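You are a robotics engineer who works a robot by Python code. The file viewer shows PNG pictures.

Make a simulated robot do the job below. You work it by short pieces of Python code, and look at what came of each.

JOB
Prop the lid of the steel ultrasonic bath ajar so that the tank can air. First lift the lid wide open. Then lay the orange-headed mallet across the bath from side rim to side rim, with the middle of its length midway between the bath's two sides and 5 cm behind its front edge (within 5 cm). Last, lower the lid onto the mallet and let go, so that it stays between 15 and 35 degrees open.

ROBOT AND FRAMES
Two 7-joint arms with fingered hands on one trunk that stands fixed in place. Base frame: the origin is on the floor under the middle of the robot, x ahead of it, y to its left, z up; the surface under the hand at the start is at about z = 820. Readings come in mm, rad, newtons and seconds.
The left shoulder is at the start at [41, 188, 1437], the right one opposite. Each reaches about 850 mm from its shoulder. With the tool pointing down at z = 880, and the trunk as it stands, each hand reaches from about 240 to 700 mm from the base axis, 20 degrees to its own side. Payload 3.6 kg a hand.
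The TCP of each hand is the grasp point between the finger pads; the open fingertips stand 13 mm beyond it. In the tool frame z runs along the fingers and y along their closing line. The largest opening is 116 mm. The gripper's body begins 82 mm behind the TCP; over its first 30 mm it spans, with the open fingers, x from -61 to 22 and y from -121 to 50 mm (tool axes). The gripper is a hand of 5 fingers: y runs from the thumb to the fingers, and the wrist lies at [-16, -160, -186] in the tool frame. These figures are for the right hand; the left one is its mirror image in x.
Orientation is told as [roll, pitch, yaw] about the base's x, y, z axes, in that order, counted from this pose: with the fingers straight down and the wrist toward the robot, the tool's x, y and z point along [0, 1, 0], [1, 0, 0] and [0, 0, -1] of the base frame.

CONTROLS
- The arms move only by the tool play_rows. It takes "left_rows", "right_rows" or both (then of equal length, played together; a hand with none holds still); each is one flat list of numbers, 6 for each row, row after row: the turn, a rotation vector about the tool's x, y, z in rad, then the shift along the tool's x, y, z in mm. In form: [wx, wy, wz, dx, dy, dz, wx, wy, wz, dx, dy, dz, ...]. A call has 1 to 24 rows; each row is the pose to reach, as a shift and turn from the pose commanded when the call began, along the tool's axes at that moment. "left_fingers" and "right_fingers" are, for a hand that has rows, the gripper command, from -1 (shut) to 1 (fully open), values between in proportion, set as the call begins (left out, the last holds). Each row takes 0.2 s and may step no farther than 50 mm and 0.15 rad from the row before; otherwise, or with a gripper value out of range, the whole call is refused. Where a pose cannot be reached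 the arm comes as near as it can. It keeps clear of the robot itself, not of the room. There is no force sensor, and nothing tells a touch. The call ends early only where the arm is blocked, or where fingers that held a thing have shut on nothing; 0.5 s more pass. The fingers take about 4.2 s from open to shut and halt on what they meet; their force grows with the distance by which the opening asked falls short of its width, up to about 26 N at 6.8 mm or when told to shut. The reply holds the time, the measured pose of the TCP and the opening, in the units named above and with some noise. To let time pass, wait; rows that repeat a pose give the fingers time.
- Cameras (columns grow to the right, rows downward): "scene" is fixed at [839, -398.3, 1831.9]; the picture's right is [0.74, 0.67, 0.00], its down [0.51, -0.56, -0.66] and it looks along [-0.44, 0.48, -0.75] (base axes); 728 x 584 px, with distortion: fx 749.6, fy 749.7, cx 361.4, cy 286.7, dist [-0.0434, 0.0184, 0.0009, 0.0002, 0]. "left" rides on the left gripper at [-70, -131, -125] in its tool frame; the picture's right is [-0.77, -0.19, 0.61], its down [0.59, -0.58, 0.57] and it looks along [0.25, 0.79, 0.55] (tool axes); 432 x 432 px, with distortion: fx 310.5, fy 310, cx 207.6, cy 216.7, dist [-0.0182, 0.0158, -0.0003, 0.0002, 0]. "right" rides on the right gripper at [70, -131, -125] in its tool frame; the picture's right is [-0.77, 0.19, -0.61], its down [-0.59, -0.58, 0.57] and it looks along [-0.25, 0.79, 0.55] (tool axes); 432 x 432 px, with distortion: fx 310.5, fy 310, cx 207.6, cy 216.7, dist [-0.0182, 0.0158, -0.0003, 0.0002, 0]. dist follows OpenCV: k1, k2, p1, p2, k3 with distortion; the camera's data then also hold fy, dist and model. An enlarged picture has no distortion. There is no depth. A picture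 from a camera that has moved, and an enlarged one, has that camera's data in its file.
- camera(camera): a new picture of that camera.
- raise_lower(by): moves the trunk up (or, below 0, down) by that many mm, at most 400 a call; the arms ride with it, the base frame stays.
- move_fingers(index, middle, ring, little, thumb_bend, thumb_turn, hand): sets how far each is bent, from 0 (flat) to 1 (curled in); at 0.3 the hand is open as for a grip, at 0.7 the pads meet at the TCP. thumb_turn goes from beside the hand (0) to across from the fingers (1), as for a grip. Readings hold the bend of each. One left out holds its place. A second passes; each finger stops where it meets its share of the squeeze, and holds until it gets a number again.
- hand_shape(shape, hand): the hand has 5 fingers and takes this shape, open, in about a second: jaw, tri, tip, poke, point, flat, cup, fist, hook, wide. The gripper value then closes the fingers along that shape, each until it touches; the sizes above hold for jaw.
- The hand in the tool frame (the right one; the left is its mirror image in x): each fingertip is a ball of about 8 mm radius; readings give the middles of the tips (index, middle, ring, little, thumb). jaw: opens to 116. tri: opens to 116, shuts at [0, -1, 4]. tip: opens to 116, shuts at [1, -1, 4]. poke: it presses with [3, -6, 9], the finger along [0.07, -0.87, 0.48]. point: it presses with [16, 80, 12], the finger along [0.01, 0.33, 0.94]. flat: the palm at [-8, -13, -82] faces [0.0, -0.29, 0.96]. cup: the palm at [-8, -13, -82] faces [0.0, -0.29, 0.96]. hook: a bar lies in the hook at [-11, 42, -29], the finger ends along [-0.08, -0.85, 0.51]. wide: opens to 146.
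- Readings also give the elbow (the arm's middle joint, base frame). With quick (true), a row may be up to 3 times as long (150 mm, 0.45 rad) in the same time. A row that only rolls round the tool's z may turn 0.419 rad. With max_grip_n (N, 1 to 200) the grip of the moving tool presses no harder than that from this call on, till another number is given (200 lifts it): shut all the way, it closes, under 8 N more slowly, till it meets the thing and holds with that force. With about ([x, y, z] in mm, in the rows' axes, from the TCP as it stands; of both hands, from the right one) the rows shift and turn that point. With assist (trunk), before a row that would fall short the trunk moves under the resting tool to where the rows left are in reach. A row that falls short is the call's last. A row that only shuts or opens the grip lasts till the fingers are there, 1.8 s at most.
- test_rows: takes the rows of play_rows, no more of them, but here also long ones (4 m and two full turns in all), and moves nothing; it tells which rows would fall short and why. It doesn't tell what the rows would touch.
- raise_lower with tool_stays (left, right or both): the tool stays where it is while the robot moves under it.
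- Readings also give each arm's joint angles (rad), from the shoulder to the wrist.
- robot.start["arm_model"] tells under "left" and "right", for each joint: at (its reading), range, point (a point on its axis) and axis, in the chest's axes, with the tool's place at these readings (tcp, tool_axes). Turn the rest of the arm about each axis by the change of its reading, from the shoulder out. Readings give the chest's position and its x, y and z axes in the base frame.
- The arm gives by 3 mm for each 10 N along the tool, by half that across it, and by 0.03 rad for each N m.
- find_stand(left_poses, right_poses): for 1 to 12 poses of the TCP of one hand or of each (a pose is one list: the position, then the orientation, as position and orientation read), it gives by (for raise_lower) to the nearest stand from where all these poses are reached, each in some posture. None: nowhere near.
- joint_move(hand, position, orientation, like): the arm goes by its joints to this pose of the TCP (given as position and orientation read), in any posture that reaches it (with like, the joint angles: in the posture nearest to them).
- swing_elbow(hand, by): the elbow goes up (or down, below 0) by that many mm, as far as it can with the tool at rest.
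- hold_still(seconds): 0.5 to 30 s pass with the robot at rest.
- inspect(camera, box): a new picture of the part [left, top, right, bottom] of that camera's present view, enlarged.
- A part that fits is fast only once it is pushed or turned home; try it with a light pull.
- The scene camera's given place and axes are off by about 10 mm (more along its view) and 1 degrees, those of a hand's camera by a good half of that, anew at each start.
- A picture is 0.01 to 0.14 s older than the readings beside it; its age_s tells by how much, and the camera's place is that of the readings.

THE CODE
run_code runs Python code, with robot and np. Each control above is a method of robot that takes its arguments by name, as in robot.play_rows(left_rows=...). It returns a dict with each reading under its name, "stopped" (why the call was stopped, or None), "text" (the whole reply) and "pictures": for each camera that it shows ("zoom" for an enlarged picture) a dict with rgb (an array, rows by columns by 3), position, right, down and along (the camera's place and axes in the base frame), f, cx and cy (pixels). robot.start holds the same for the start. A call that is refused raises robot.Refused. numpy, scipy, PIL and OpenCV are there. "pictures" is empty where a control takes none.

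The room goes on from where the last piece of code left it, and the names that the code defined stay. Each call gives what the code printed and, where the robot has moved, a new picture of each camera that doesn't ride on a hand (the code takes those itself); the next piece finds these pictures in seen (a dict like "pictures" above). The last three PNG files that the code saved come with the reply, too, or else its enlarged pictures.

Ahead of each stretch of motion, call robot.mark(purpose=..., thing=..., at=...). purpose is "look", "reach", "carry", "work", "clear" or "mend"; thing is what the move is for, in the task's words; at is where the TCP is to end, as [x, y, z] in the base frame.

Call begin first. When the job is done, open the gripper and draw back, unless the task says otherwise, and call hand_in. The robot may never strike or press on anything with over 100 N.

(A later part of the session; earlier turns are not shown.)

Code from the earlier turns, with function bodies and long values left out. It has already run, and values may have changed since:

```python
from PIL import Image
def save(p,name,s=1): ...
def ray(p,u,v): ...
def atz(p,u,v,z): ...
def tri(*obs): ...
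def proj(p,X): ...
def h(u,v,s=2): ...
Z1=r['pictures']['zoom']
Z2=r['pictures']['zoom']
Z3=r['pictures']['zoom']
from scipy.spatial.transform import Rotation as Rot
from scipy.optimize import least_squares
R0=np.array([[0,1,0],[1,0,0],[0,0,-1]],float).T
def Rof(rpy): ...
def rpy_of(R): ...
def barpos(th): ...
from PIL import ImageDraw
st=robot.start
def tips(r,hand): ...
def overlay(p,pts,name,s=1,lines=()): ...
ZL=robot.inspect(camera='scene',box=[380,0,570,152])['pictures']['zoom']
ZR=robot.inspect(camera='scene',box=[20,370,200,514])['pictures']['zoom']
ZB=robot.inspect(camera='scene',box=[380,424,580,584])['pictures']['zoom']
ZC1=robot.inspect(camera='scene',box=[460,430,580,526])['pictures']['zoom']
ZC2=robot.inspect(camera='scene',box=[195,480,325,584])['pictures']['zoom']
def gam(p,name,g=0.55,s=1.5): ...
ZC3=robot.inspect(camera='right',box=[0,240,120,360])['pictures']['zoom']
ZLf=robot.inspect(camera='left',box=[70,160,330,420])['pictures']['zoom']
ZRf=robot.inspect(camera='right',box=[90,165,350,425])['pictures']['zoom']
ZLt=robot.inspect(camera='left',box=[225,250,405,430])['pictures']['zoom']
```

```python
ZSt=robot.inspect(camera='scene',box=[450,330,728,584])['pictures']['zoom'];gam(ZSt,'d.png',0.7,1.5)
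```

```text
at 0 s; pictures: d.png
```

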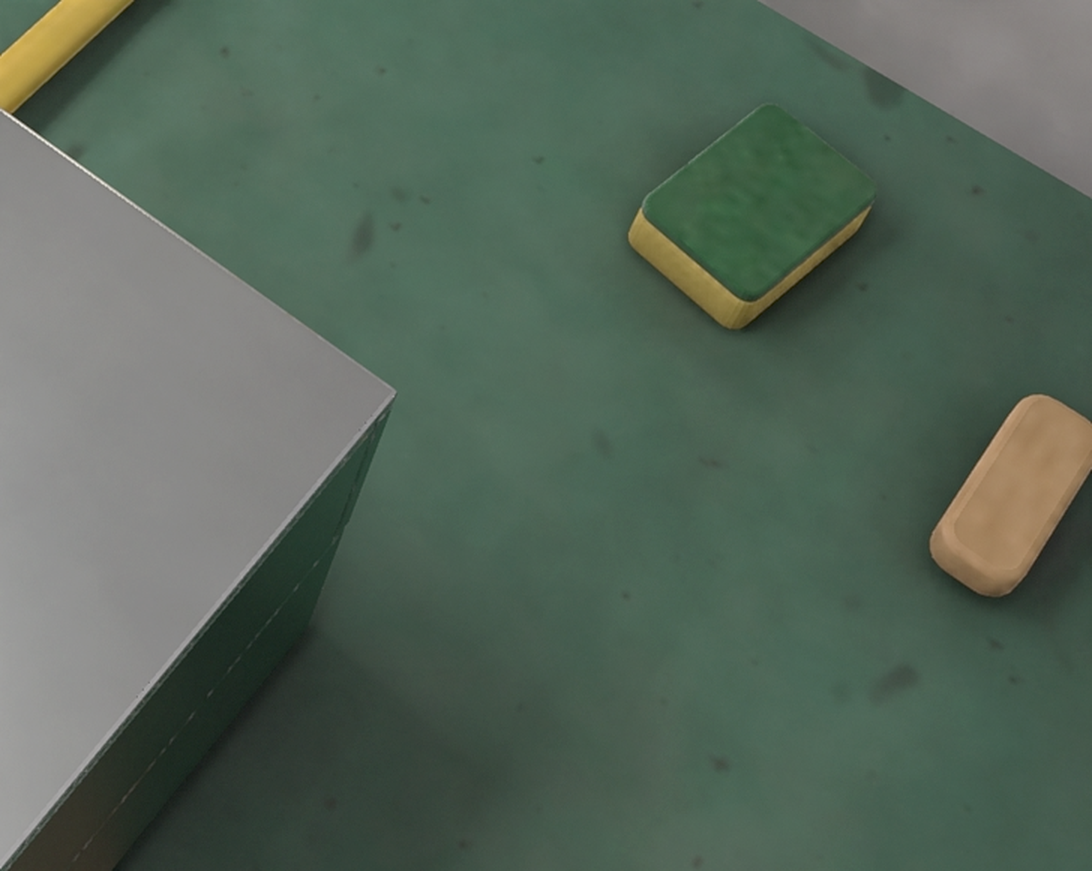

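```python
OBS=[]  # (cam, pic, u, v, name, sigma in mrad)
KN={}
def ob(cam,p,u,v,s,name,sig=1.0): OBS.append((cam,{k:v_ for k,v_ in p.items() if k!='rgb'},*h(u,v,s),name,sig))
TIP={'i':[9,66,5],'m':[-10,66,4.5],'r':[-28,66.3,0],'l':[-44,66,-20],'t':[0,-66.6,4]}
for hand,sx in (('left',-1),('right',1)):
    for k,t in TIP.items(): KN[hand+k]=np.array(st[hand+'_position'])+Rof(st[hand+'_orientation'])@(np.array(t)*[sx,1,1])
ob('scene',ZL,136,421,1.5,'leftt',2);ob('scene',ZL,713,762,1.5,'lefti',2);ob('scene',ZL,786,712,1.5,'leftm',3)
ob('scene',ZR,378,665,1.5,'rightl',3);ob('scene',ZR,580,648,1.5,'rightr',4);ob('scene',ZR,878,425,1.5,'righti',4)
ob('left',ZLf,580,210,2.5,'lefti',4);ob('left',ZLf,509,265,2.5,'leftm',4);ob('left',ZLf,745,912,2.5,'leftt',10)
ob('right',ZRf,503,213,2.5,'righti',4);ob('right',ZRf,577,267,2.5,'rightm',4);ob('right',ZRf,663,303,2.5,'rightr',6);ob('right',ZRf,358,955,2.5,'rightt',10)
for i,(a,b) in enumerate([((396,227),(551,824)),((425,200),(497,847)),((539,160),(340,837)),((710,462),(382,409)),((626,595),(537,305)),((719,764),(542,144)),((697,5),(53,964)),((1014,680),(273,162)),((697,862),(608,72))]):
    ob('scene',ZSt,*a,1.5,'T%d'%i,1);ob('left',ZLt,*b,2.5,'T%d'%i,2)
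ob('scene',ZC1,674,141,1.5,'bl',.7);ob('scene',ZC2,170,112,1.5,'fr',.7);ob('scene',Z2,92,346,1,'fl',.7)
ob('left',ZLt,679,106,2.5,'bl',2);ob('right',ZC3,356,296,2,'br',2)
ob('scene',Z1,445,255,1,'pl',1);ob('scene',Z1,226,466,1,'pr',1);ob('scene',Z1,185,411,1,'er',.7);ob('scene',Z1,476,139,1,'el',1)
ob('scene',ZC1,439,766,1.5,'blb',3);ob('scene',ZC2,346,654,1.5,'frb',3)
# thumb joints
ob('scene',ZL,160,228,1.5,'mcp',1);ob('left',ZLf,541,520,2.5,'mcp',4)
ob('scene',ZL,109,347,1.5,'ip',1);ob('left',ZLf,711,780,2.5,'ip',4)
ob('scene',ZL,678,488,1.5,'pip',1);ob('left',ZLf,445,14,2.5,'pip',4)
ob('scene',ZL,708,675,1.5,'dip',1);ob('left',ZLf,543,108,2.5,'dip',4)
CAMS=['scene','left','right'];ERR={c:np.zeros(6) for c in CAMS}
def fix(p,cam,e=None):
    e=ERR[cam] if e is None else e
    A=np.array([p['right'],p['down'],p['along']]).T
    q=dict(p);q['position']=np.array(p['position'])+A@e[:3]
    A=A@Rot.from_rotvec(e[3:]/1000).as_matrix();q['right'],q['down'],q['along']=A.T
    return q
def lidpts(g,tz):
    cx,cy,z,yaw,w,d,hx,hz,hp,hl=g
    Rz=Rot.from_euler('z',yaw/1000).as_matrix();c=np.array([cx,cy,z])
    loc=dict(fl=[-d/2,w/2,0],bl=[d/2,w/2,0],fr=[-d/2,-w/2,0],br=[d/2,-w/2,0],pl=[-d/2+hx,hp,0.5],pr=[-d/2+hx,-hp,0.5],el=[-d/2+hx,hl,hz],er=[-d/2+hx,-hl,hz],blb=[d/2-1,w/2-1,tz-z],frb=[-d/2+1,-w/2+1,tz-z])
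    return {k:c+Rz@np.array(v) for k,v in loc.items()}
G=np.array([574,-79,1031,0,298,236,48,40,40,52.])
def BA(verbose=True):
    global G,PTS,TZ
    lp=lidpts(G,820)
    names=sorted({o[4] for o in OBS if o[4] not in KN and o[4] not in lp})
    x0=[np.concatenate([ERR[c] for c in CAMS]),G,[820]]
    for n in names:
        oo=[(fix(o[1],o[0]),o[2],o[3]) for o in OBS if o[4]==n];x0.append(tri(*oo)[0])
    x0=np.concatenate(x0)
    pre=[]
    for o in OBS:
        A=np.array([o[1]['right'],o[1]['down'],o[1]['along']]).T
        pre.append((A,np.array(o[1]['position']),np.linalg.solve(A,ray(o[1],o[2],o[3])[1])))
    def f(x,ret=False):
        pts=dict(KN);pts.update(lidpts(x[18:28],x[28]));pts.update({n:x[29+3*i:32+3*i] for i,n in enumerate(names)})
        if ret: return pts
        r=[];RR=[Rot.from_rotvec(x[6*i+3:6*i+6]/1000).as_matrix() for i in range(3)]
        for o,(A,pos,w) in zip(OBS,pre):
            i=CAMS.index(o[0]);v=(A@RR[i]).T@(pts[o[4]]-pos-A@x[6*i:6*i+3]);v/=np.linalg.norm(v)
            r.append((v-w/np.linalg.norm(w))*1000/o[5])
        r.append(x[:6]/[7,7,12,11,11,11]);r.append(x[6:18]/([4,4,5,7,7,7]*2));r.append([(x[28]-820)/4])
        r.append([(pts[n][2]-x[28])/.5 for n in names if n[0]=='T'])
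        return np.concatenate(r)
    s=least_squares(f,x0,loss='soft_l1',f_scale=2);x=s.x
    for i,c in enumerate(CAMS): ERR[c]=x[6*i:6*i+6]
    G=x[18:28];TZ=x[28];PTS=f(x,True)
    sd=np.sqrt(np.diag(np.linalg.inv(s.jac.T@s.jac)))
    if verbose:
        print(ERR);print('G',G,'\nsd',sd[18:28],'tz',round(TZ,1))
        print([(o[0][0],o[4],round(float(np.linalg.norm(s.fun[3*i:3*i+3])),1)) for i,o in enumerate(OBS) if np.linalg.norm(s.fun[3*i:3*i+3])>1.3])
BA()
for k in ['fl','bl','fr','br','el','er']: print(k,PTS[k])
for k in ['mcp','ip','pip','dip']: print(k,Rof(st['left_orientation']).T@(PTS[k]-st['left_position']))
```

```text
{'scene': array([  5.9,  -0.4,  12.5, -11.7,   8.2,   1.8]), 'left': array([-7.7, -0. , -5. , -2.3,  1. ,  1.4]), 'right': array([ 2.3, -5. , -3.1,  0.4, -3.8,  2.2])}
G [ 585.4  -72.4 1018.2   -0.4  297.6  237.7   49.3   42.    39.9   50.9] 
sd [1.7 1.7 2.3 3.8 1.3 1.3 0.8 1.5 0.7 0.6] tz 822.0
[]
fl [ 466.6   76.4 1018.2]
bl [ 704.3   76.3 1018.2]
fr [ 466.4 -221.2 1018.2]
br [ 704.2 -221.3 1018.2]
el [ 515.8  -21.5 1060.2]
er [ 515.8 -123.3 1060.2]
mcp [-17.1 -50.8 -48.8]
ip [-11.8 -64.6 -17.8]
pip [-19.8  56.6 -49. ]
dip [-17.8  66.8 -17.8]
at 0 s; pictures: none, as the robot has not moved
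```

```python
AM=st['arm_model']
def fk(hand,q,allp=False):
    m=AM[hand];R=np.eye(3);t=np.zeros(3);pts=[]
    for i in range(7):
        a=np.array(m['axis'][i]);p=np.array(m['point'][i]);pts.append(R@p+t)
        Ri=Rot.from_rotvec(a/np.linalg.norm(a)*(q[i]-m['at'][i])).as_matrix()
        t=t+R@(p-Ri@p);R=R@Ri
    out=R@np.array(m['tcp'])+t,R@np.array(m['tool_axes']).T
    return (*out,np.array(pts)) if allp else out
def ik(hand,P,R,q0,chest=None,w=1.0):
    cp,cA=chest if chest else (np.array(st['chest position']),np.array(st['chest axes']).T)
    P=cA.T@(P-cp);R=cA.T@R;rg=np.array(AM[hand]['range'])
    def f(q):
        p,r=fk(hand,q);return np.concatenate([p-P,300*Rot.from_matrix(r@R.T).as_rotvec(),w*(q-q0)])
    s=least_squares(f,np.clip(q0,rg[:,0]+.03,rg[:,1]-.03),bounds=(rg[:,0]+.02,rg[:,1]-.02))
    return s.x,np.linalg.norm(s.fun[:6])
H=np.array([704.3,-72.4,1015.]);B0=np.array([515.8,-72.4,1060.2])
def Ry(d): return Rot.from_euler('y',d,degrees=True).as_matrix()
def rel(P0_,R0_,P,R): return list(Rot.from_matrix(R0_.T@R).as_rotvec())+list(R0_.T@(P-P0_))
cur={hd:(np.array(st[hd+'_position']),Rof(st[hd+'_orientation'])) for hd in ('left','right')}
np.set_printoptions(precision=2,suppress=True)
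for phi in (60,70,75,80):
    for th in (70,75,80,85,90,95):
        P=barpos(th);R=Ry(th-phi)@R0
        q,e=ik('right',P,R,np.array(st['right_joint angles']))
        t=robot.test_rows(right_rows=rel(*cur['right'],P,R))
        print(phi,th,P,q,round(e,1),robot.find_stand(right_poses=[list(P)+list(rpy_of(R))])['text'],'|',t['text'][:250].replace('\n',' '))
```

```text
60 70 [ 682.3   -72.4  1207.59] [ 1.2   0.53 -0.8   1.21  0.72 -1.33  0.77] 0.0 by: 0.0 | every row is in reach right fingertips at the last pose, as now bent (base frame): [[746.0, -64.0, 1191.0], [746.0, -83.0, 1191.0], [747.0, -101.0, 1196.0], [750.0, -117.0, 1216.0], [615.0, -73.0, 1215.0]]
60 75 [ 699.17  -72.4  1208.78] [ 1.3   0.45 -0.8   0.95  0.8  -1.31  0.63] 0.0 by: 0.0 | every row is in reach right fingertips at the last pose, as now bent (base frame): [[761.0, -64.0, 1187.0], [761.0, -83.0, 1187.0], [763.0, -101.0, 1192.0], [768.0, -117.0, 1211.0], [633.0, -73.0, 1222.0]]
60 80 [ 716.08  -72.4  1208.49] [ 1.45  0.31 -0.75  0.5   0.87 -1.25  0.41] 0.1 by: None | every row is in reach right fingertips at the last pose, as now bent (base frame): [[776.0, -64.0, 1181.0], [776.0, -83.0, 1181.0], [778.0, -101.0, 1186.0], [785.0, -117.0, 1205.0], [651.0, -73.0, 1227.0]]
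60 85 [ 732.9   -72.4  1206.72] [ 1.58  0.24 -1.15  0.19  1.34 -1.14  0.28] 23.2 by: None | right hand would fall short: row 1 (row 1: the arm is stretched; short by 32.0 mm and 0.035 rad; no clear posture reaches the last pose from here; it does with the tool turned by [0.332, -0.367, -0.157] rad about the base axes; with assist the robot 
60 90 [ 749.5  -72.4 1203.5] [ 1.59  0.25 -1.31  0.19  1.51 -1.15  0.28] 52.0 by: None | right hand would fall short: row 1 (row 1: the arm is stretched; short by 71.0 mm and 0.105 rad; no clear posture reaches the last pose from here; it does with the tool turned by [0.0, -0.524, 0.0] rad about the base axes; with assist the robot looks
60 95 [ 765.76  -72.4  1198.84] [ 1.59  0.26 -1.36  0.19  1.58 -1.17  0.27] 80.7 by: None | right hand would fall short: row 1 (row 1: the arm is stretched; short by 105.0 mm and 0.175 rad; no clear posture reaches the last pose from here; with assist the robot looks for a place from which the rows are in reach) right fingertips at the last
70 70 [ 682.3   -72.4  1207.59] [ 1.1   0.58 -0.8   1.41  0.52 -1.27  0.89] 0.0 by: 0.0 | every row is in reach right fingertips at the last pose, as now bent (base frame): [[748.0, -64.0, 1203.0], [748.0, -83.0, 1203.0], [748.0, -101.0, 1208.0], [748.0, -117.0, 1228.0], [615.0, -73.0, 1203.0]]
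70 75 [ 699.17  -72.4  1208.78] [ 1.18  0.53 -0.8   1.22  0.64 -1.25  0.79] 0.0 by: 0.0 | every row is in reach right fingertips at the last pose, as now bent (base frame): [[764.0, -64.0, 1198.0], [764.0, -83.0, 1198.0], [765.0, -101.0, 1203.0], [766.0, -117.0, 1223.0], [632.0, -73.0, 1210.0]]
70 80 [ 716.08  -72.4  1208.49] [ 1.28  0.45 -0.8   0.96  0.74 -1.23  0.66] 0.0 by: 0.0 | every row is in reach right fingertips at the last pose, as now bent (base frame): [[780.0, -64.0, 1192.0], [780.0, -83.0, 1192.0], [781.0, -101.0, 1197.0], [784.0, -117.0, 1217.0], [649.0, -73.0, 1216.0]]
70 85 [ 732.9   -72.4  1206.72] [ 1.42  0.32 -0.77  0.55  0.83 -1.17  0.45] 0.0 by: None | every row is in reach right fingertips at the last pose, as now bent (base frame): [[795.0, -64.0, 1185.0], [795.0, -83.0, 1185.0], [796.0, -101.0, 1190.0], [802.0, -117.0, 1209.0], [667.0, -73.0, 1220.0]]
70 90 [ 749.5  -72.4 1203.5] [ 1.56  0.23 -1.14  0.19  1.29 -1.05  0.3 ] 20.6 by: None | right hand would fall short: row 1 (row 1: the arm is stretched; short by 28.0 mm and 0.017 rad; no clear posture reaches the last pose from here; it does with the tool turned by [0.349, -0.367, -0.122] rad about the base axes; with assist the robot 
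70 95 [ 765.76  -72.4  1198.84] [ 1.57  0.24 -1.3   0.19  1.48 -1.06  0.29] 49.0 by: None | right hand would fall short: row 1 (row 1: the arm is stretched; short by 69.0 mm and 0.07 rad; no clear posture reaches the last pose from here; it does with the tool turned by [0.0, -0.524, 0.0] rad about the base axes; with assist the robot looks 
75 70 [ 682.3   -72.4  1207.59] [ 1.04  0.59 -0.79  1.49  0.41 -1.24  0.94] 0.0 by: 0.0 | every row is in reach right fingertips at the last pose, as now bent (base frame): [[748.0, -64.0, 1208.0], [748.0, -83.0, 1208.0], [748.0, -101.0, 1213.0], [746.0, -117.0, 1233.0], [616.0, -73.0, 1197.0]]
75 75 [ 699.17  -72.4  1208.78] [ 1.13  0.55 -0.8   1.32  0.53 -1.22  0.86] 0.0 by: 0.0 | every row is in reach right fingertips at the last pose, as now bent (base frame): [[765.0, -64.0, 1204.0], [765.0, -83.0, 1204.0], [765.0, -101.0, 1209.0], [765.0, -117.0, 1229.0], [632.0, -73.0, 1205.0]]
75 80 [ 716.08  -72.4  1208.49] [ 1.22  0.49 -0.8   1.1   0.65 -1.2   0.74] 0.0 by: 0.0 | every row is in reach right fingertips at the last pose, as now bent (base frame): [[781.0, -64.0, 1198.0], [781.0, -83.0, 1198.0], [781.0, -101.0, 1203.0], [783.0, -117.0, 1223.0], [649.0, -73.0, 1210.0]]
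75 85 [ 732.9   -72.4  1206.72] [ 1.33  0.4  -0.8   0.8   0.75 -1.17  0.59] 0.0 by: None | every row is in reach right fingertips at the last pose, as now bent (base frame): [[797.0, -64.0, 1190.0], [797.0, -83.0, 1190.0], [798.0, -101.0, 1195.0], [801.0, -117.0, 1215.0], [666.0, -73.0, 1214.0]]
75 90 [ 749.5  -72.4 1203.5] [ 1.54  0.21 -0.87  0.2   1.   -1.02  0.3 ] 5.3 by: None | right hand would fall short: row 1 (row 1: the arm is stretched; short by 6.0 mm and 0.0 rad; no clear posture reaches the last pose from here; it does with the tool turned by [0.0, -0.262, 0.0] rad about the base axes; with assist the robot looks fo
75 95 [ 765.76  -72.4  1198.84] [ 1.56  0.23 -1.25  0.19  1.39 -1.01  0.3 ] 33.6 by: None | right hand would fall short: row 1 (row 1: the arm is stretched; short by 47.0 mm and 0.035 rad; no clear posture reaches the last pose from here; it does with the tool turned by [0.0, -0.524, 0.0] rad about the base axes; with assist the robot looks
80 70 [ 682.3   -72.4  1207.59] [ 0.98  0.59 -0.78  1.55  0.29 -1.2   0.99] 0.0 by: 0.0 | every row is in reach right fingertips at the last pose, as now bent (base frame): [[748.0, -64.0, 1214.0], [748.0, -83.0, 1214.0], [747.0, -101.0, 1219.0], [744.0, -117.0, 1239.0], [617.0, -73.0, 1192.0]]
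80 75 [ 699.17  -72.4  1208.78] [ 1.07  0.56 -0.79  1.4   0.42 -1.19  0.91] 0.0 by: -100.0 | every row is in reach right fingertips at the last pose, as now bent (base frame): [[765.0, -64.0, 1209.0], [765.0, -83.0, 1209.0], [765.0, -101.0, 1214.0], [763.0, -117.0, 1234.0], [632.0, -73.0, 1199.0]]
80 80 [ 716.08  -72.4  1208.49] [ 1.16  0.52 -0.8   1.21  0.55 -1.17  0.82] 0.0 by: 0.0 | every row is in reach right fingertips at the last pose, as now bent (base frame): [[782.0, -64.0, 1203.0], [782.0, -83.0, 1203.0], [782.0, -101.0, 1208.0], [782.0, -117.0, 1228.0], [649.0, -73.0, 1204.0]]
80 85 [ 732.9   -72.4  1206.72] [ 1.26  0.45 -0.8   0.97  0.66 -1.14  0.69] 0.0 by: 0.0 | every row is in reach right fingertips at the last pose, as now bent (base frame): [[798.0, -64.0, 1196.0], [798.0, -83.0, 1196.0], [798.0, -101.0, 1201.0], [800.0, -117.0, 1221.0], [665.0, -73.0, 1208.0]]
80 90 [ 749.5  -72.4 1203.5] [ 1.39  0.33 -0.78  0.58  0.78 -1.08  0.49] 0.0 by: None | every row is in reach right fingertips at the last pose, as now bent (base frame): [[813.0, -64.0, 1187.0], [813.0, -83.0, 1187.0], [814.0, -101.0, 1192.0], [818.0, -117.0, 1212.0], [683.0, -73.0, 1211.0]]
80 95 [ 765.76  -72.4  1198.84] [ 1.54  0.22 -1.13  0.19  1.24 -0.96  0.32] 18.5 by: None | right hand would fall short: row 1 (row 1: the arm is stretched; short by 25.0 mm and 0.017 rad; no clear posture reaches the last pose from here; it does with the tool turned by [0.367, -0.367, -0.087] rad about the base axes; with assist the robot
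at 0 s; pictures: scene
```

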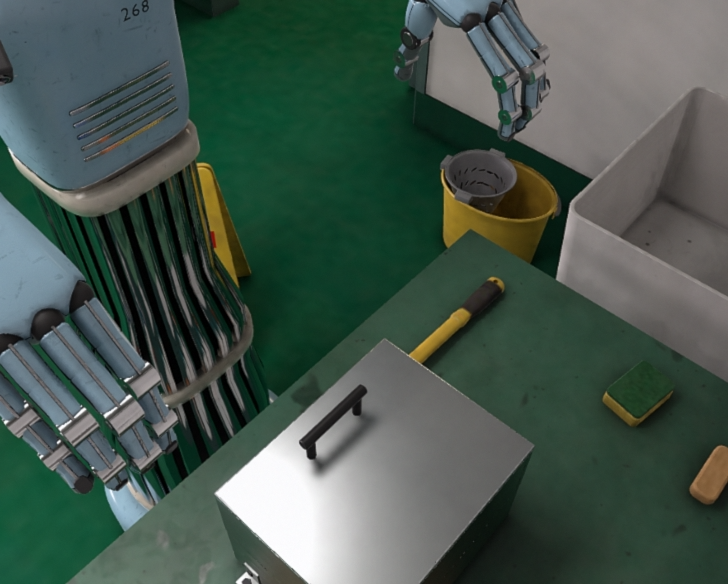

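```python
z2=fix(Z2,'scene');z3=fix(Z3,'left')
for zz in (835,845,855):
    print(zz,'end',atz(z2,570,100,zz),'hole',atz(z2,553,110,zz+8),'shaft',atz(z2,192,414,zz),atz(z2,243,450,zz),'grip',atz(z2,468,153,zz),atz(z2,530,203,zz))
for zz in (855,865): print(zz,[atz(z3,*uv,zz) for uv in [(339,415),(345,403),(380,378),(431,366)]])
z1=fix(Z1,'scene');print('bar d',np.linalg.norm(ray(z1,300,265)[1]-ray(z1,338,305)[1])*np.linalg.norm(B0-z1['position']))
from scipy.spatial.transform import Slerp
from scipy.interpolate import CubicSpline, PchipInterpolator
def ease(t): return t*t*(3-2*t)*0.8+0.2*t
def path(hand,way,n):
    Ps=np.array([cur[hand][0]]+[w[0] for w in way]);Rs=Rot.from_matrix([cur[hand][1]]+[w[1] for w in way])
    d=np.maximum(np.linalg.norm(np.diff(Ps,axis=0),axis=1),300*(Rs[:-1].inv()*Rs[1:]).magnitude())+1e-6
    s=np.r_[0,np.cumsum(d)]/d.sum();t=np.clip(ease(np.arange(1,n+1)/n),0,1);s[-1]=1
    return list(zip(PchipInterpolator(s,Ps)(t),Slerp(s,Rs)(t).as_matrix()))
def rows(hand,ps): return [float(v) for P,R in ps for v in rel(*cur[hand],P,R)]
def test(**k): return robot.test_rows(**{hd+'_rows':rows(hd,ps) for hd,ps in k.items()})['text']
def play(left=None,right=None,**k):
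    global last
    a={hd+'_rows':rows(hd,ps) for hd,ps in (('left',left),('right',right)) if ps}
    last=r=robot.play_rows(**a,**k)
    print('t',r['time'],'stopped',r['stopped'])
    for hd,ps in (('left',left),('right',right)):
        if ps:
            Pm,Rm=np.array(r[hd+'_position']),Rof(r[hd+'_orientation'])
            cur[hd]=ps[-1] if not r['stopped'] else (Pm,Rm)
            print(hd,Pm,r[hd+'_orientation'],'err(tool)',np.array(rel(*ps[-1],Pm,Rm))*[1e3,1e3,1e3,1,1,1],'w',r[hd+'_width'],'\n tips',r[hd+'_fingertips'],'\n q',r[hd+'_joint angles'],'elbow',r[hd+'_elbow'])
    if r['stopped']: print(r['text'])
    return r
PHI=62;Rg=Ry(-PHI)@R0;Pg=B0+[0,-2,0]
pre=Pg-70*Rg[:,2]+3*Rg[:,1]
pr=path('right',[(pre,Rg)],14)
pl=path('left',[(np.array([435,195,965.]),R0)],14)
print(pre);print(test(left=pl,right=pr))
print(test(right=pr+[(Pg,Rg)]+[(barpos(t)+[0,-2,0],Ry(t-PHI-t/88*12)@R0) for t in (10,20,30,45,60,75,85,88)]))
q=np.array(st['right_joint angles'])
for P,R in pr+[(Pg,Rg)]: q,e=ik('right',P,R,q)
print(q,e,fk('right',q,True)[2]+st['chest position'])
```

```text
835 end [447.65 414.42 835.  ] hole [448.76 398.61 843.  ] shaft [432.49 183.16 835.  ] [457.77 183.35 835.  ] grip [433.15 361.92 835.  ] [467.91 357.38 835.  ]
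845 end [451.6 406.3 845. ] hole [452.73 390.58 853.  ] shaft [436.59 177.38 845.  ] [461.61 177.56 845.  ] grip [437.25 354.32 845.  ] [471.65 349.83 845.  ]
855 end [455.55 398.17 855.  ] hole [456.7  382.55 863.  ] shaft [440.7 171.6 855. ] [465.46 171.78 855.  ] grip [441.34 346.73 855.  ] [475.4  342.28 855.  ]
855 [array([500.32, 144.36, 855.  ]), array([503.23, 139.26, 855.  ]), array([506.04, 120.22, 855.  ]), array([502.52,  98.93, 855.  ])]
865 [array([498.24, 143.18, 865.  ]), array([501.1 , 138.15, 865.  ]), array([503.87, 119.4 , 865.  ]), array([500.4 ,  98.43, 865.  ])]
bar d 13.234725106223744
[ 455.4   -74.4  1095.71]
every row is in reach
left fingertips at the last pose, as now bent (base frame): [[501.0, 187.0, 960.0], [500.0, 206.0, 960.0], [500.0, 224.0, 965.0], [500.0, 240.0, 985.0], [367.0, 196.0, 961.0]]
right fingertips at the last pose, as now bent (base frame): [[491.0, -66.0, 1151.0], [491.0, -85.0, 1151.0], [486.0, -103.0, 1153.0], [469.0, -119.0, 1163.0], [427.0, -75.0, 1034.0]]
every row is in reach
right fingertips at the last pose, as now bent (base frame): [[805.0, -66.0, 1184.0], [805.0, -85.0, 1184.0], [807.0, -103.0, 1189.0], [812.0, -119.0, 1208.0], [677.0, -75.0, 1217.0]]
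[ 0.22  0.4  -1.01  1.4  -1.77 -1.15  2.2 ] 0.0036694200942729103 [[  21.9  -124.4  1422.9 ]
 [  26.4  -192.36 1423.42]
 [  46.92 -228.1  1339.47]
 [ 110.7  -287.68 1137.16]
 [ 166.93 -234.84 1079.  ]
 [ 278.69  -90.59 1007.96]
 [ 330.29  -90.58 1027.11]]
at 0 s; pictures: scene
```

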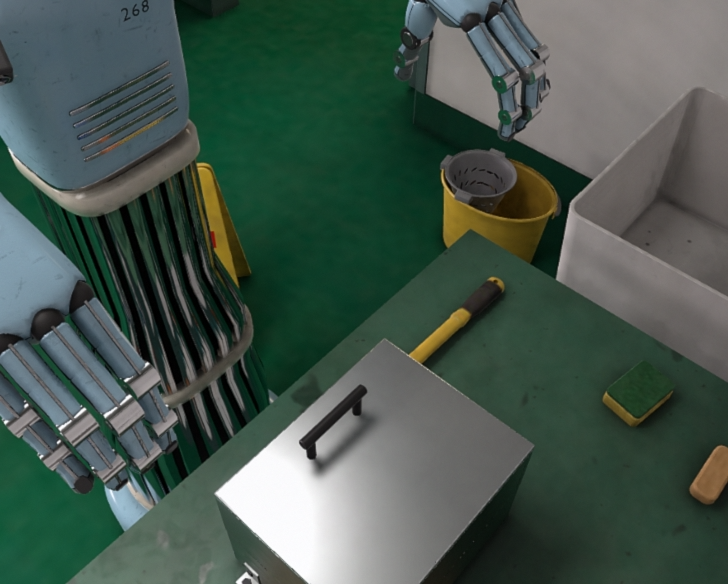

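```python
pre=Pg-55*Rg[:,2]+4*Rg[:,1]
pr=path('right',[(pre,Rg)],16)
pl=path('left',[(np.array([450,182,950.]),R0)],16)
print(test(left=pl,right=pr)[:100])
robot.mark(purpose='reach',thing="handle of the bath's lid (right hand) and orange-headed mallet (left hand)",at=[float(v) for v in pre])
r=play(left=pl,right=pr,left_fingers=0.25,right_fingers=-0.42)
r1=r
P1={c:robot.camera(camera=c)['pictures'][c] for c in CAMS}
def box(): return [np.array([PTS[k] for k in ('fl','bl','br','fr','fl')]),np.array([PTS['el'],PTS['er']])]
def dense(l,n=20): return np.concatenate([np.linspace(a,b,n) for a,b in zip(l[:-1],l[1:])])
overlay(fix(P1['right'],'right'),tips(r,'right'),'a.png',2.5,[dense(l) for l in box()])
overlay(fix(P1['left'],'left'),tips(r,'left'),'b.png',2.5)
```

```text
every row is in reach
left fingertips at the last pose, as now bent (base frame): [[516.0, 174.0, 94
t 3.7 stopped None
left [448.4 183.9 951.2] [-0.001, 0.0, -0.003] err(tool) [ 0.  -1.   3.   1.9 -1.6 -1.2] w 72.7 
 tips [[-8.5, 44.1, 4.7], [10.8, 43.8, 3.7], [27.2, 44.8, 0.2], [43.6, 47.1, -16.7], [0.1, -45.1, 4.9]] 
 q [0.391, 0.953, -1.11, 1.944, -0.117, -0.988, 1.47] elbow [140.4, 423.7, 1246.6]
right [ 468.7  -73.7 1088.7] [-0.002, -1.084, 0.008] err(tool) [-1.9   5.07 -3.75  0.7  -0.95  0.03] w 32.5 
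 tips [[8.6, 24.4, 4.4], [-9.8, 25.2, 4.8], [-27.4, 24.4, -0.1], [-44.5, 27.6, -17.3], [0.2, -25.1, 3.6]] 
 q [0.072, 0.447, -0.956, 1.648, -1.817, -1.094, 2.075] elbow [58.0, -304.8, 1133.2]
at 4 s; pictures: scene, a.png, b.png
```

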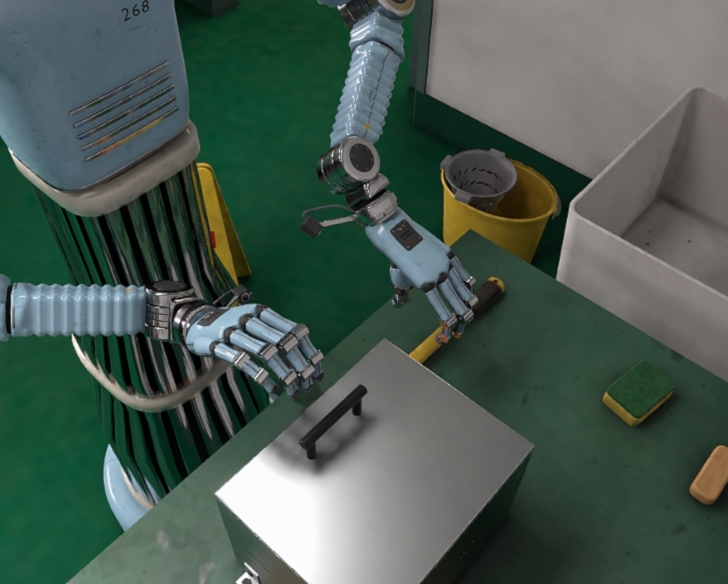

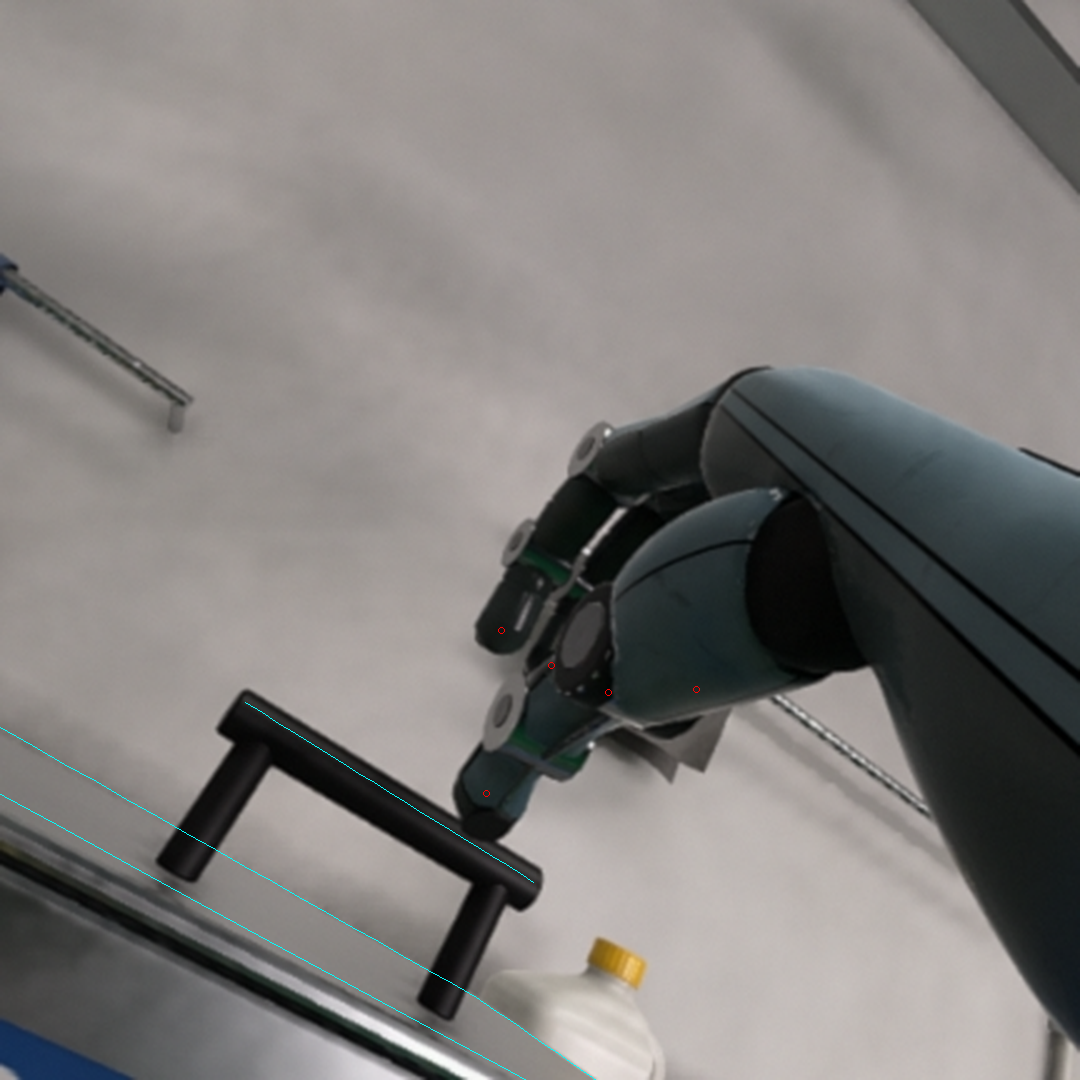

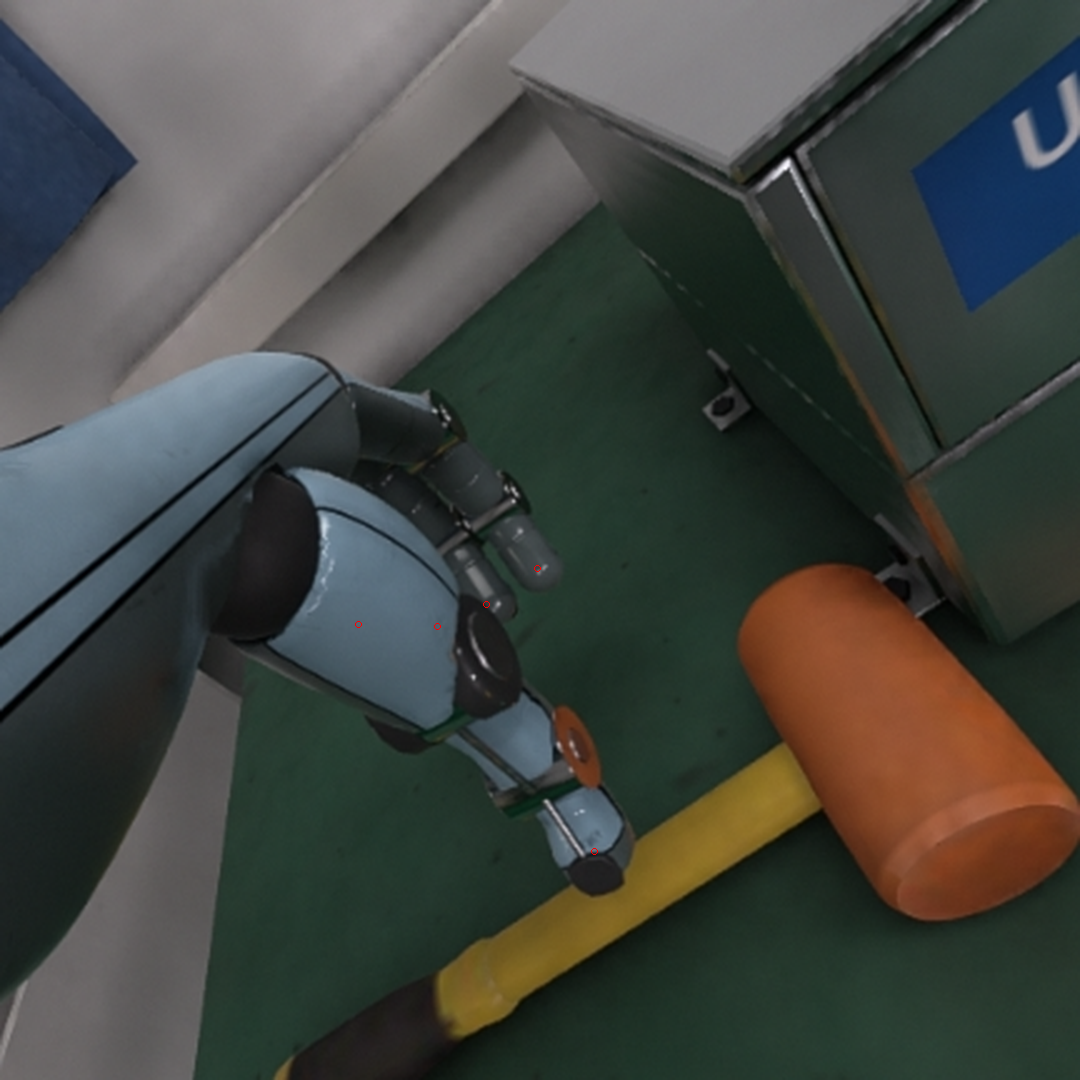

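```python
Y1=robot.inspect(camera='right',box=[40,212,260,432])['pictures']['zoom'];gam(Y1,'a.png',0.7,2.5)
Y2=robot.inspect(camera='left',box=[192,0,432,270])['pictures']['zoom'];gam(Y2,'b.png',0.7,2.5)
Y3=robot.inspect(camera='scene',box=[370,250,520,370])['pictures']['zoom'];gam(Y3,'c.png',0.7,1.5)
print(proj(fix(Y3,'scene'),tips(r1,'left'))*1.5)
```

```text
[[516.67 628.54]
 [575.16 567.98]
 [630.4  512.55]
 [697.65 419.76]
 [204.9  372.05]]
at 4 s; pictures: a.png, b.png, c.png
```

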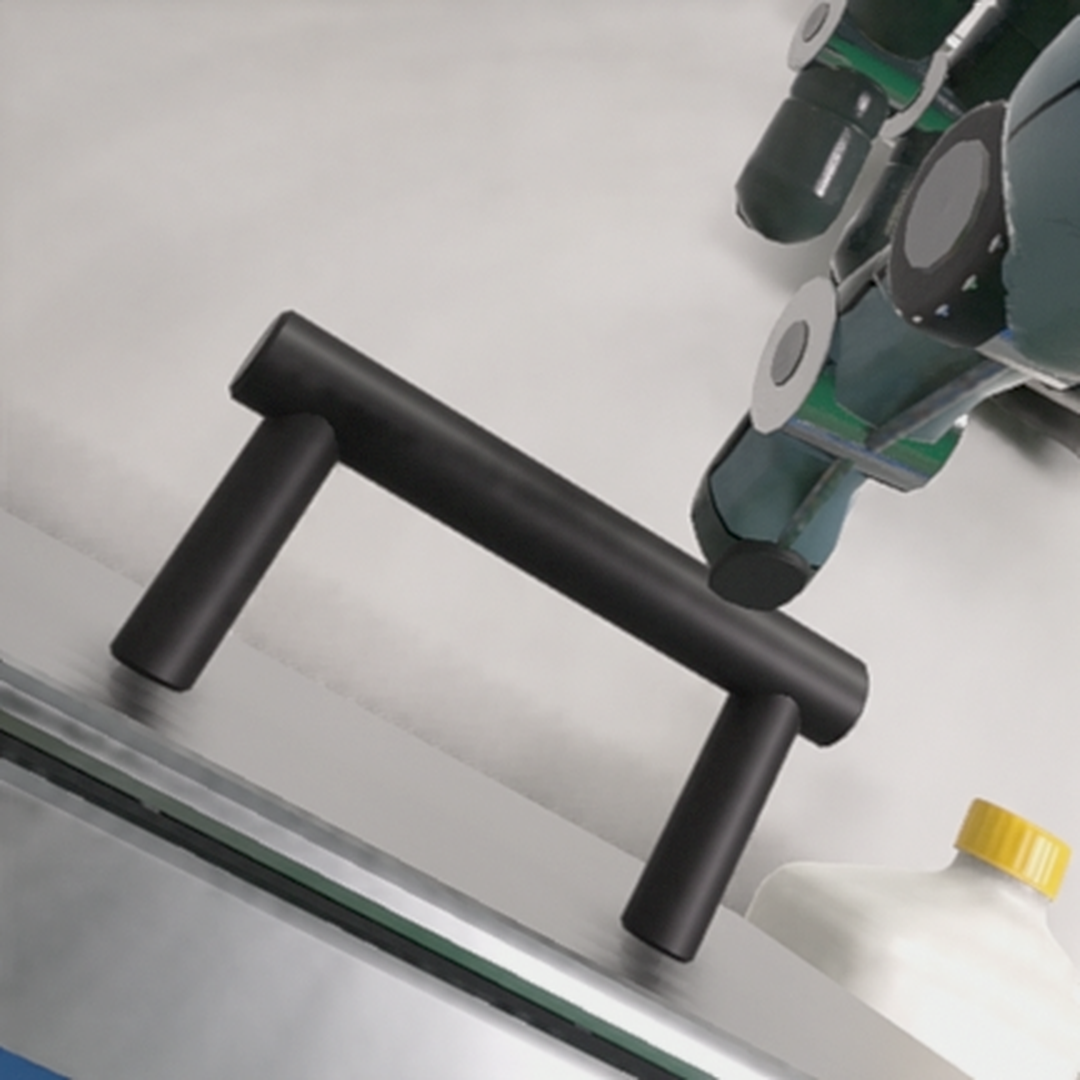

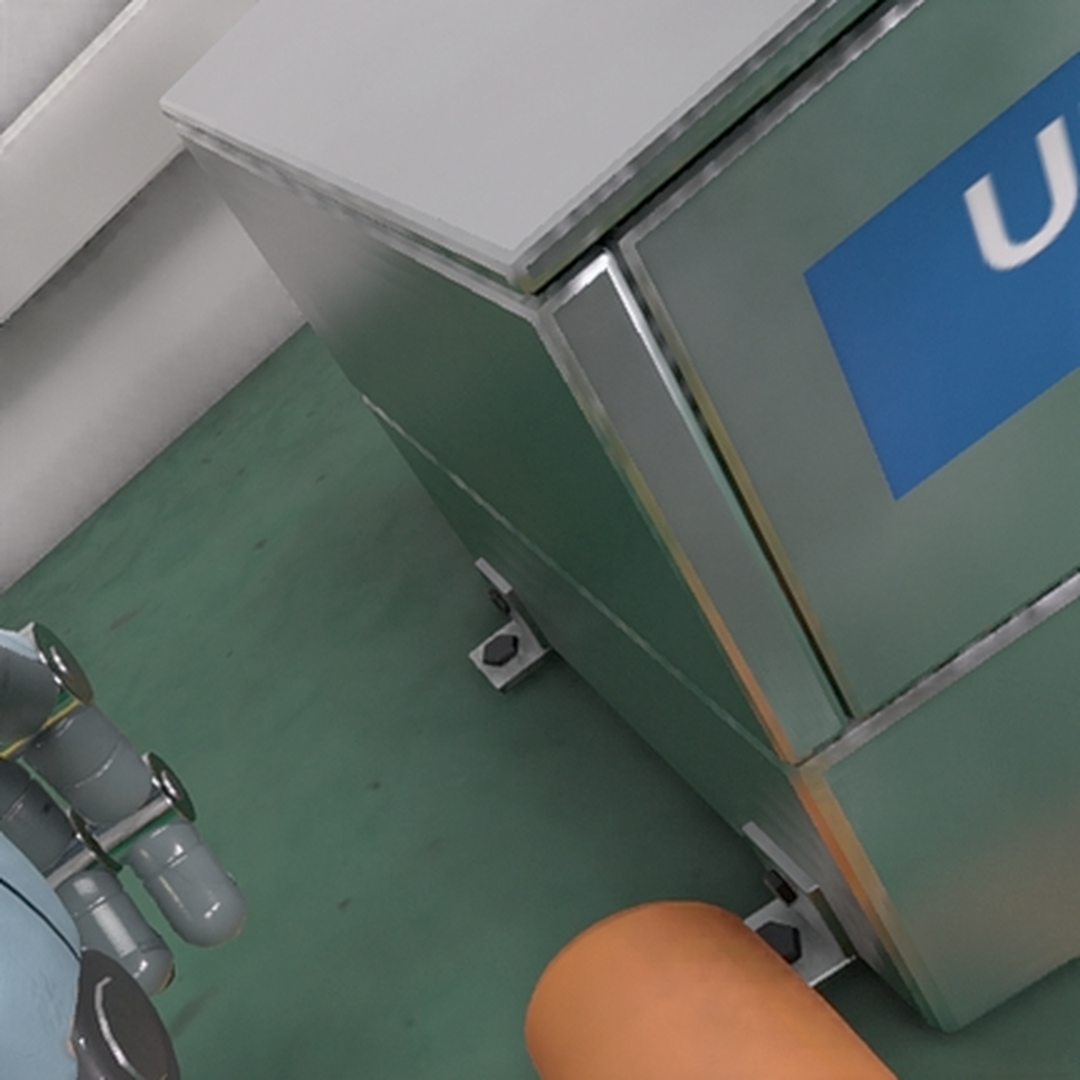

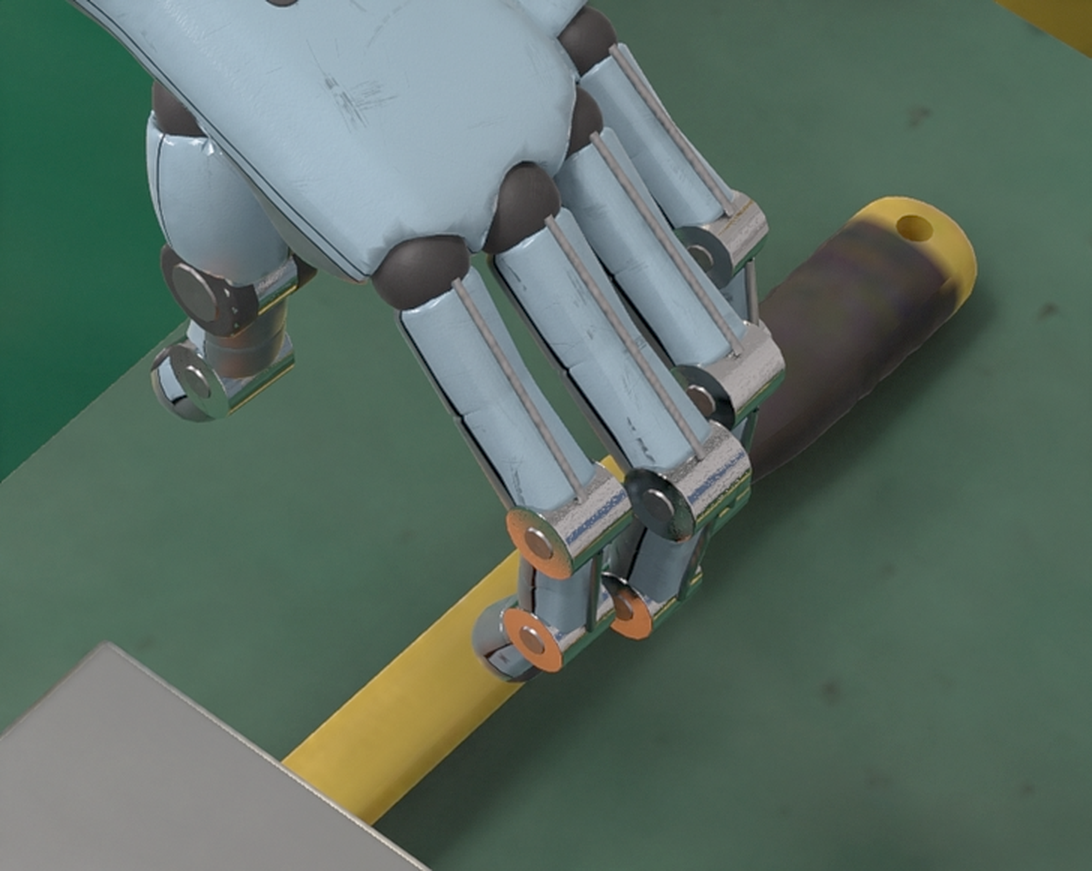

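```python
Y4=robot.inspect(camera='scene',box=[200,290,350,410])['pictures']['zoom'];overlay(fix(Y4,'scene'),tips(r1,'right'),'d.png',1.5)
Y5=robot.inspect(camera='left',box=[172,172,432,432])['pictures']['zoom'];gam(Y5,'e.png',0.6,2.5)
print({k:proj(fix(Y5,'left'),PTS[k])[0]*2.5 for k in PTS if k[0]=='T'})
print({k:proj(fix(Y2,'left'),PTS[k])[0]*2.5 for k in PTS if k[0]=='T'})
```

```text
{'T0': array([119.16, 343.35]), 'T1': array([ 69.83, 375.46]), 'T2': array([-53.7 , 405.89]), 'T3': array([68.54, 72.47]), 'T4': array([206.27, -45.26]), 'T5': array([ 238.7 , -158.45]), 'T6': array([-298.3 ,  571.28]), 'T7': array([ 35.89, -68.08]), 'T8': array([ 301.46, -226.77])}
{'T0': array([ 147.99, 1018.33]), 'T1': array([ 100.46, 1049.26]), 'T2': array([ -18.56, 1078.58]), 'T3': array([ 99.22, 757.33]), 'T4': array([231.92, 643.91]), 'T5': array([263.17, 534.85]), 'T6': array([-254.23, 1237.93]), 'T7': array([ 67.76, 621.92]), 'T8': array([323.64, 469.02])}
at 4 s; pictures: d.png, e.png
```

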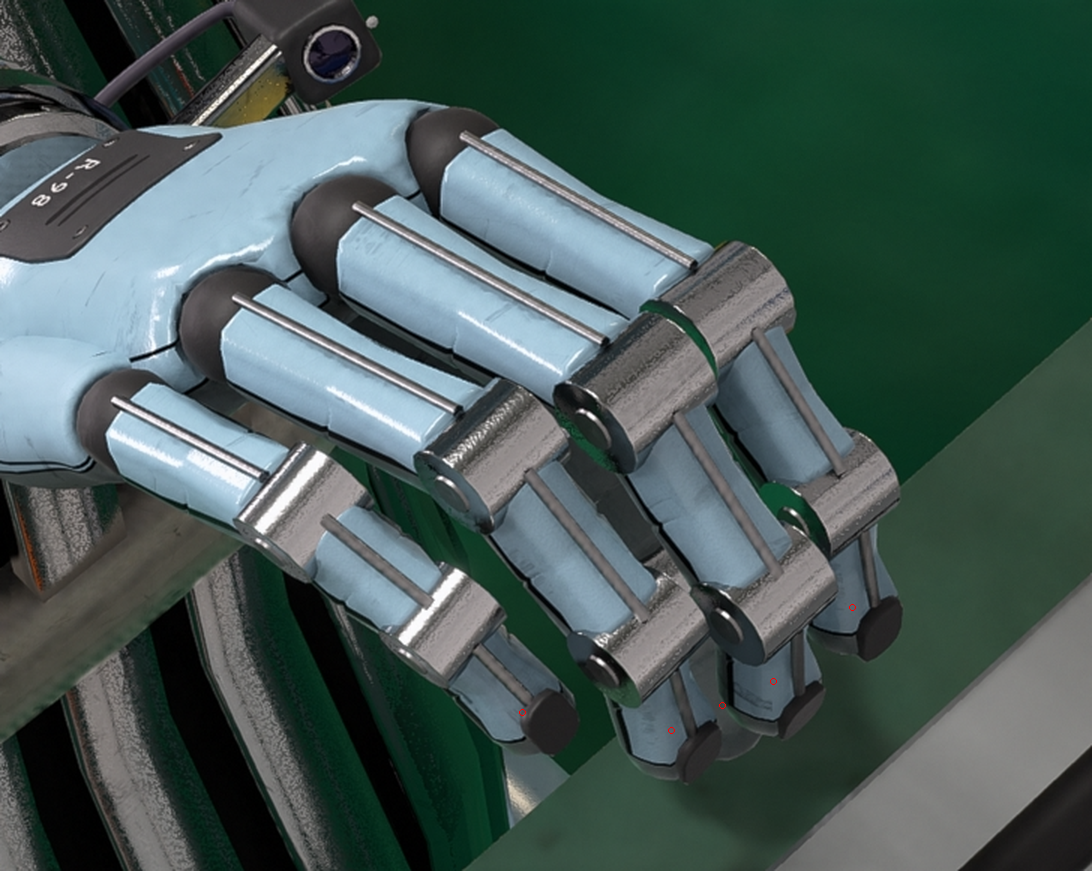

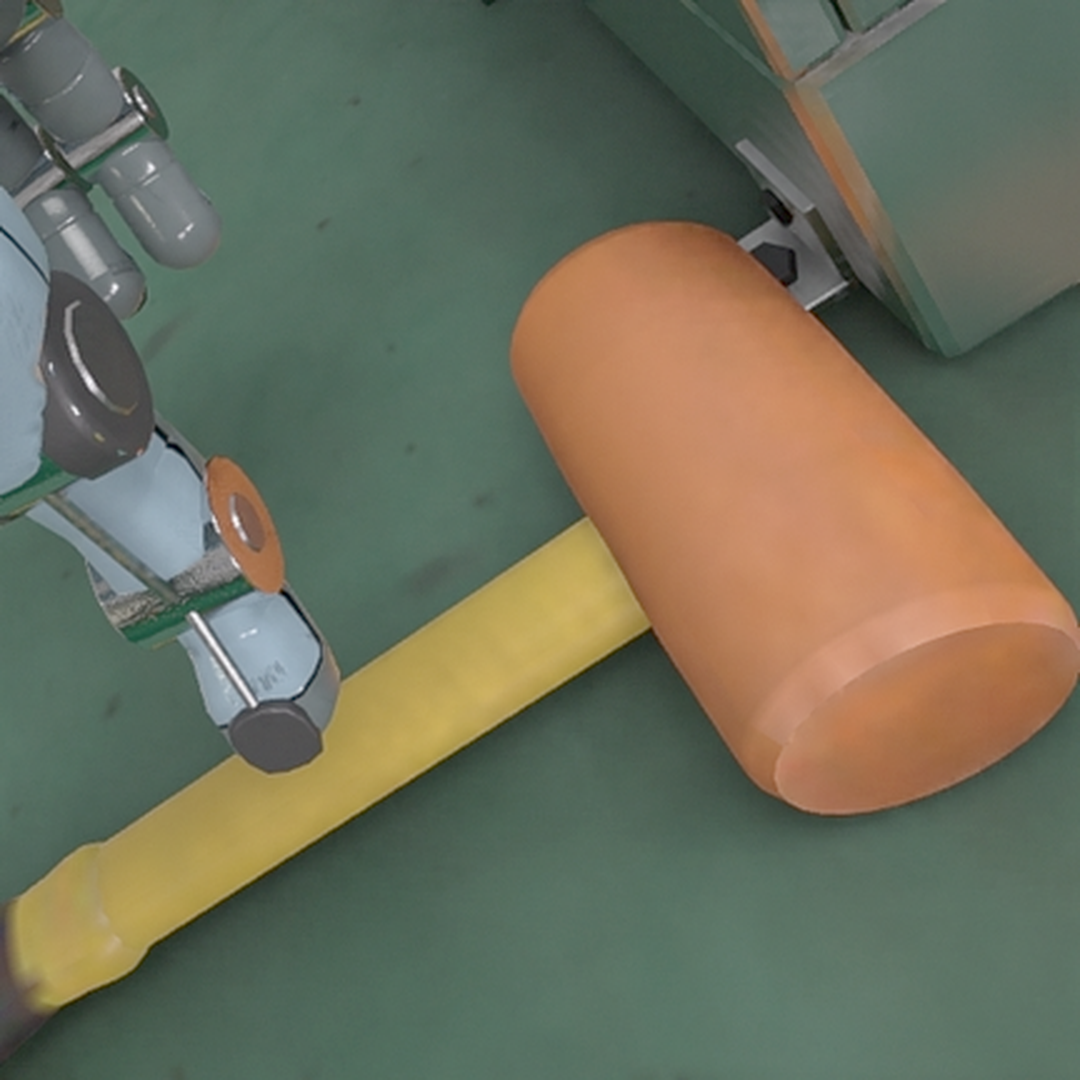

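```python
for hand in ('left','right'):
    for k,t in zip('imrlt',tips(r1,hand)): KN[hand+k+'1']=t
OBS[:]=[(o[0],o[1],o[2],o[3],o[4],max(o[5],5) if (o[0]!='scene' and o[4][0]=='T') else (max(o[5],3.5) if o[0]!='scene' else o[5])) for o in OBS]
for n,uv in dict(el=(257,352),er=(843,704),pl=(152,664),pr=(658,938),righti1=(786,192),rightt1=(768,522)).items(): ob('right',Y1,*uv,2.5,n,4 if n[0]!='r' else 6)
for n,uv in dict(bl=(161,101),fl=(511,264),T5=(260,545),T8=(321,479),bolt=(499,649),lefti1=(205,908),Ta=(375,785),Tb=(344,904)).items(): ob('left',Y2,*uv,2.5,n,4)
for n,uv in dict(bolt=(916,467),Ta=(783,587),Tb=(776,740),Tc=(934,1050)).items(): ob('left',ZLt,*uv,2.5,n,4)
ob('left',Y5,482,499,2.5,'Tc',4);ob('left',Y5,112,708,2.5,'Td',4);ob('scene',Y3,830,689,1.5,'Td',1)
ob('scene',Y3,510,638,1.5,'lefti1',1.5)
for n,uv in dict(righti1=(851,612),rightm1=(770,690),rightr1=(663,735),rightl1=(524,711)).items(): ob('scene',Y4,*uv,1.5,n,1.7)
ob('scene',Y3,197,380,1.5,'ip1',1);ob('left',Y5,247,522,2.5,'ip1',4)
ob('scene',Y3,195,292,1.5,'mcp1',1);ob('left',P1['left'],491,642,2.5,'mcp1',4)
BA()
for k in ['fl','bl','fr','br','el','er']: print(k,PTS[k])
for k in ['mcp','ip']: print(k,R0.T@(PTS[k]-st['left_position']),R0.T@(PTS[k+'1']-r1['left_position']))
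y1=fix(Y1,'right');Rr1=Rof(r1['right_orientation'])
for uv,x in (((946,203),17),((790,352),12)):
    o,w=ray(y1,*h(*uv,2.5));o=Rr1.T@(o-r1['right_position']);w=Rr1.T@w;print('thumb joint',o+w*(x-o[0])/w[0])
overlay(fix(P1['right'],'right'),tips(r1,'right'),'a.png',2.5,[dense(l) for l in box()])
```

```text
{'scene': array([ 3.67,  1.2 , 13.83, -9.13, 11.33,  0.97]), 'left': array([-7.08, -1.1 , -8.71, -5.33, -1.63,  6.47]), 'right': array([ 2.07, -5.84, -3.49, -2.47, -3.73,  6.82])}
G [ 584.62  -70.34 1016.91   -1.39  298.15  237.69   48.76   40.12   40.08
   51.22] 
sd [0.86 0.6  0.76 3.46 0.97 0.89 0.7  0.8  0.55 0.49] tz 819.2
[('l', 'Tc', 6.8), ('l', 'Tc', 2.0)]
fl [ 465.98   78.9  1016.91]
bl [ 703.67   78.57 1016.91]
fr [ 465.57 -219.24 1016.91]
br [ 703.25 -219.57 1016.91]
el [ 514.61  -19.02 1057.03]
er [ 514.46 -121.46 1057.03]
mcp [-16.97 -51.07 -48.86] [-18.02 -33.79 -48.14]
ip [-11.22 -65.33 -17.28] [-12.5  -35.96 -13.81]
thumb joint [ 17.   -23.41 -48.63]
thumb joint [ 12.   -19.1  -15.27]
at 4 s; pictures: a.png
```

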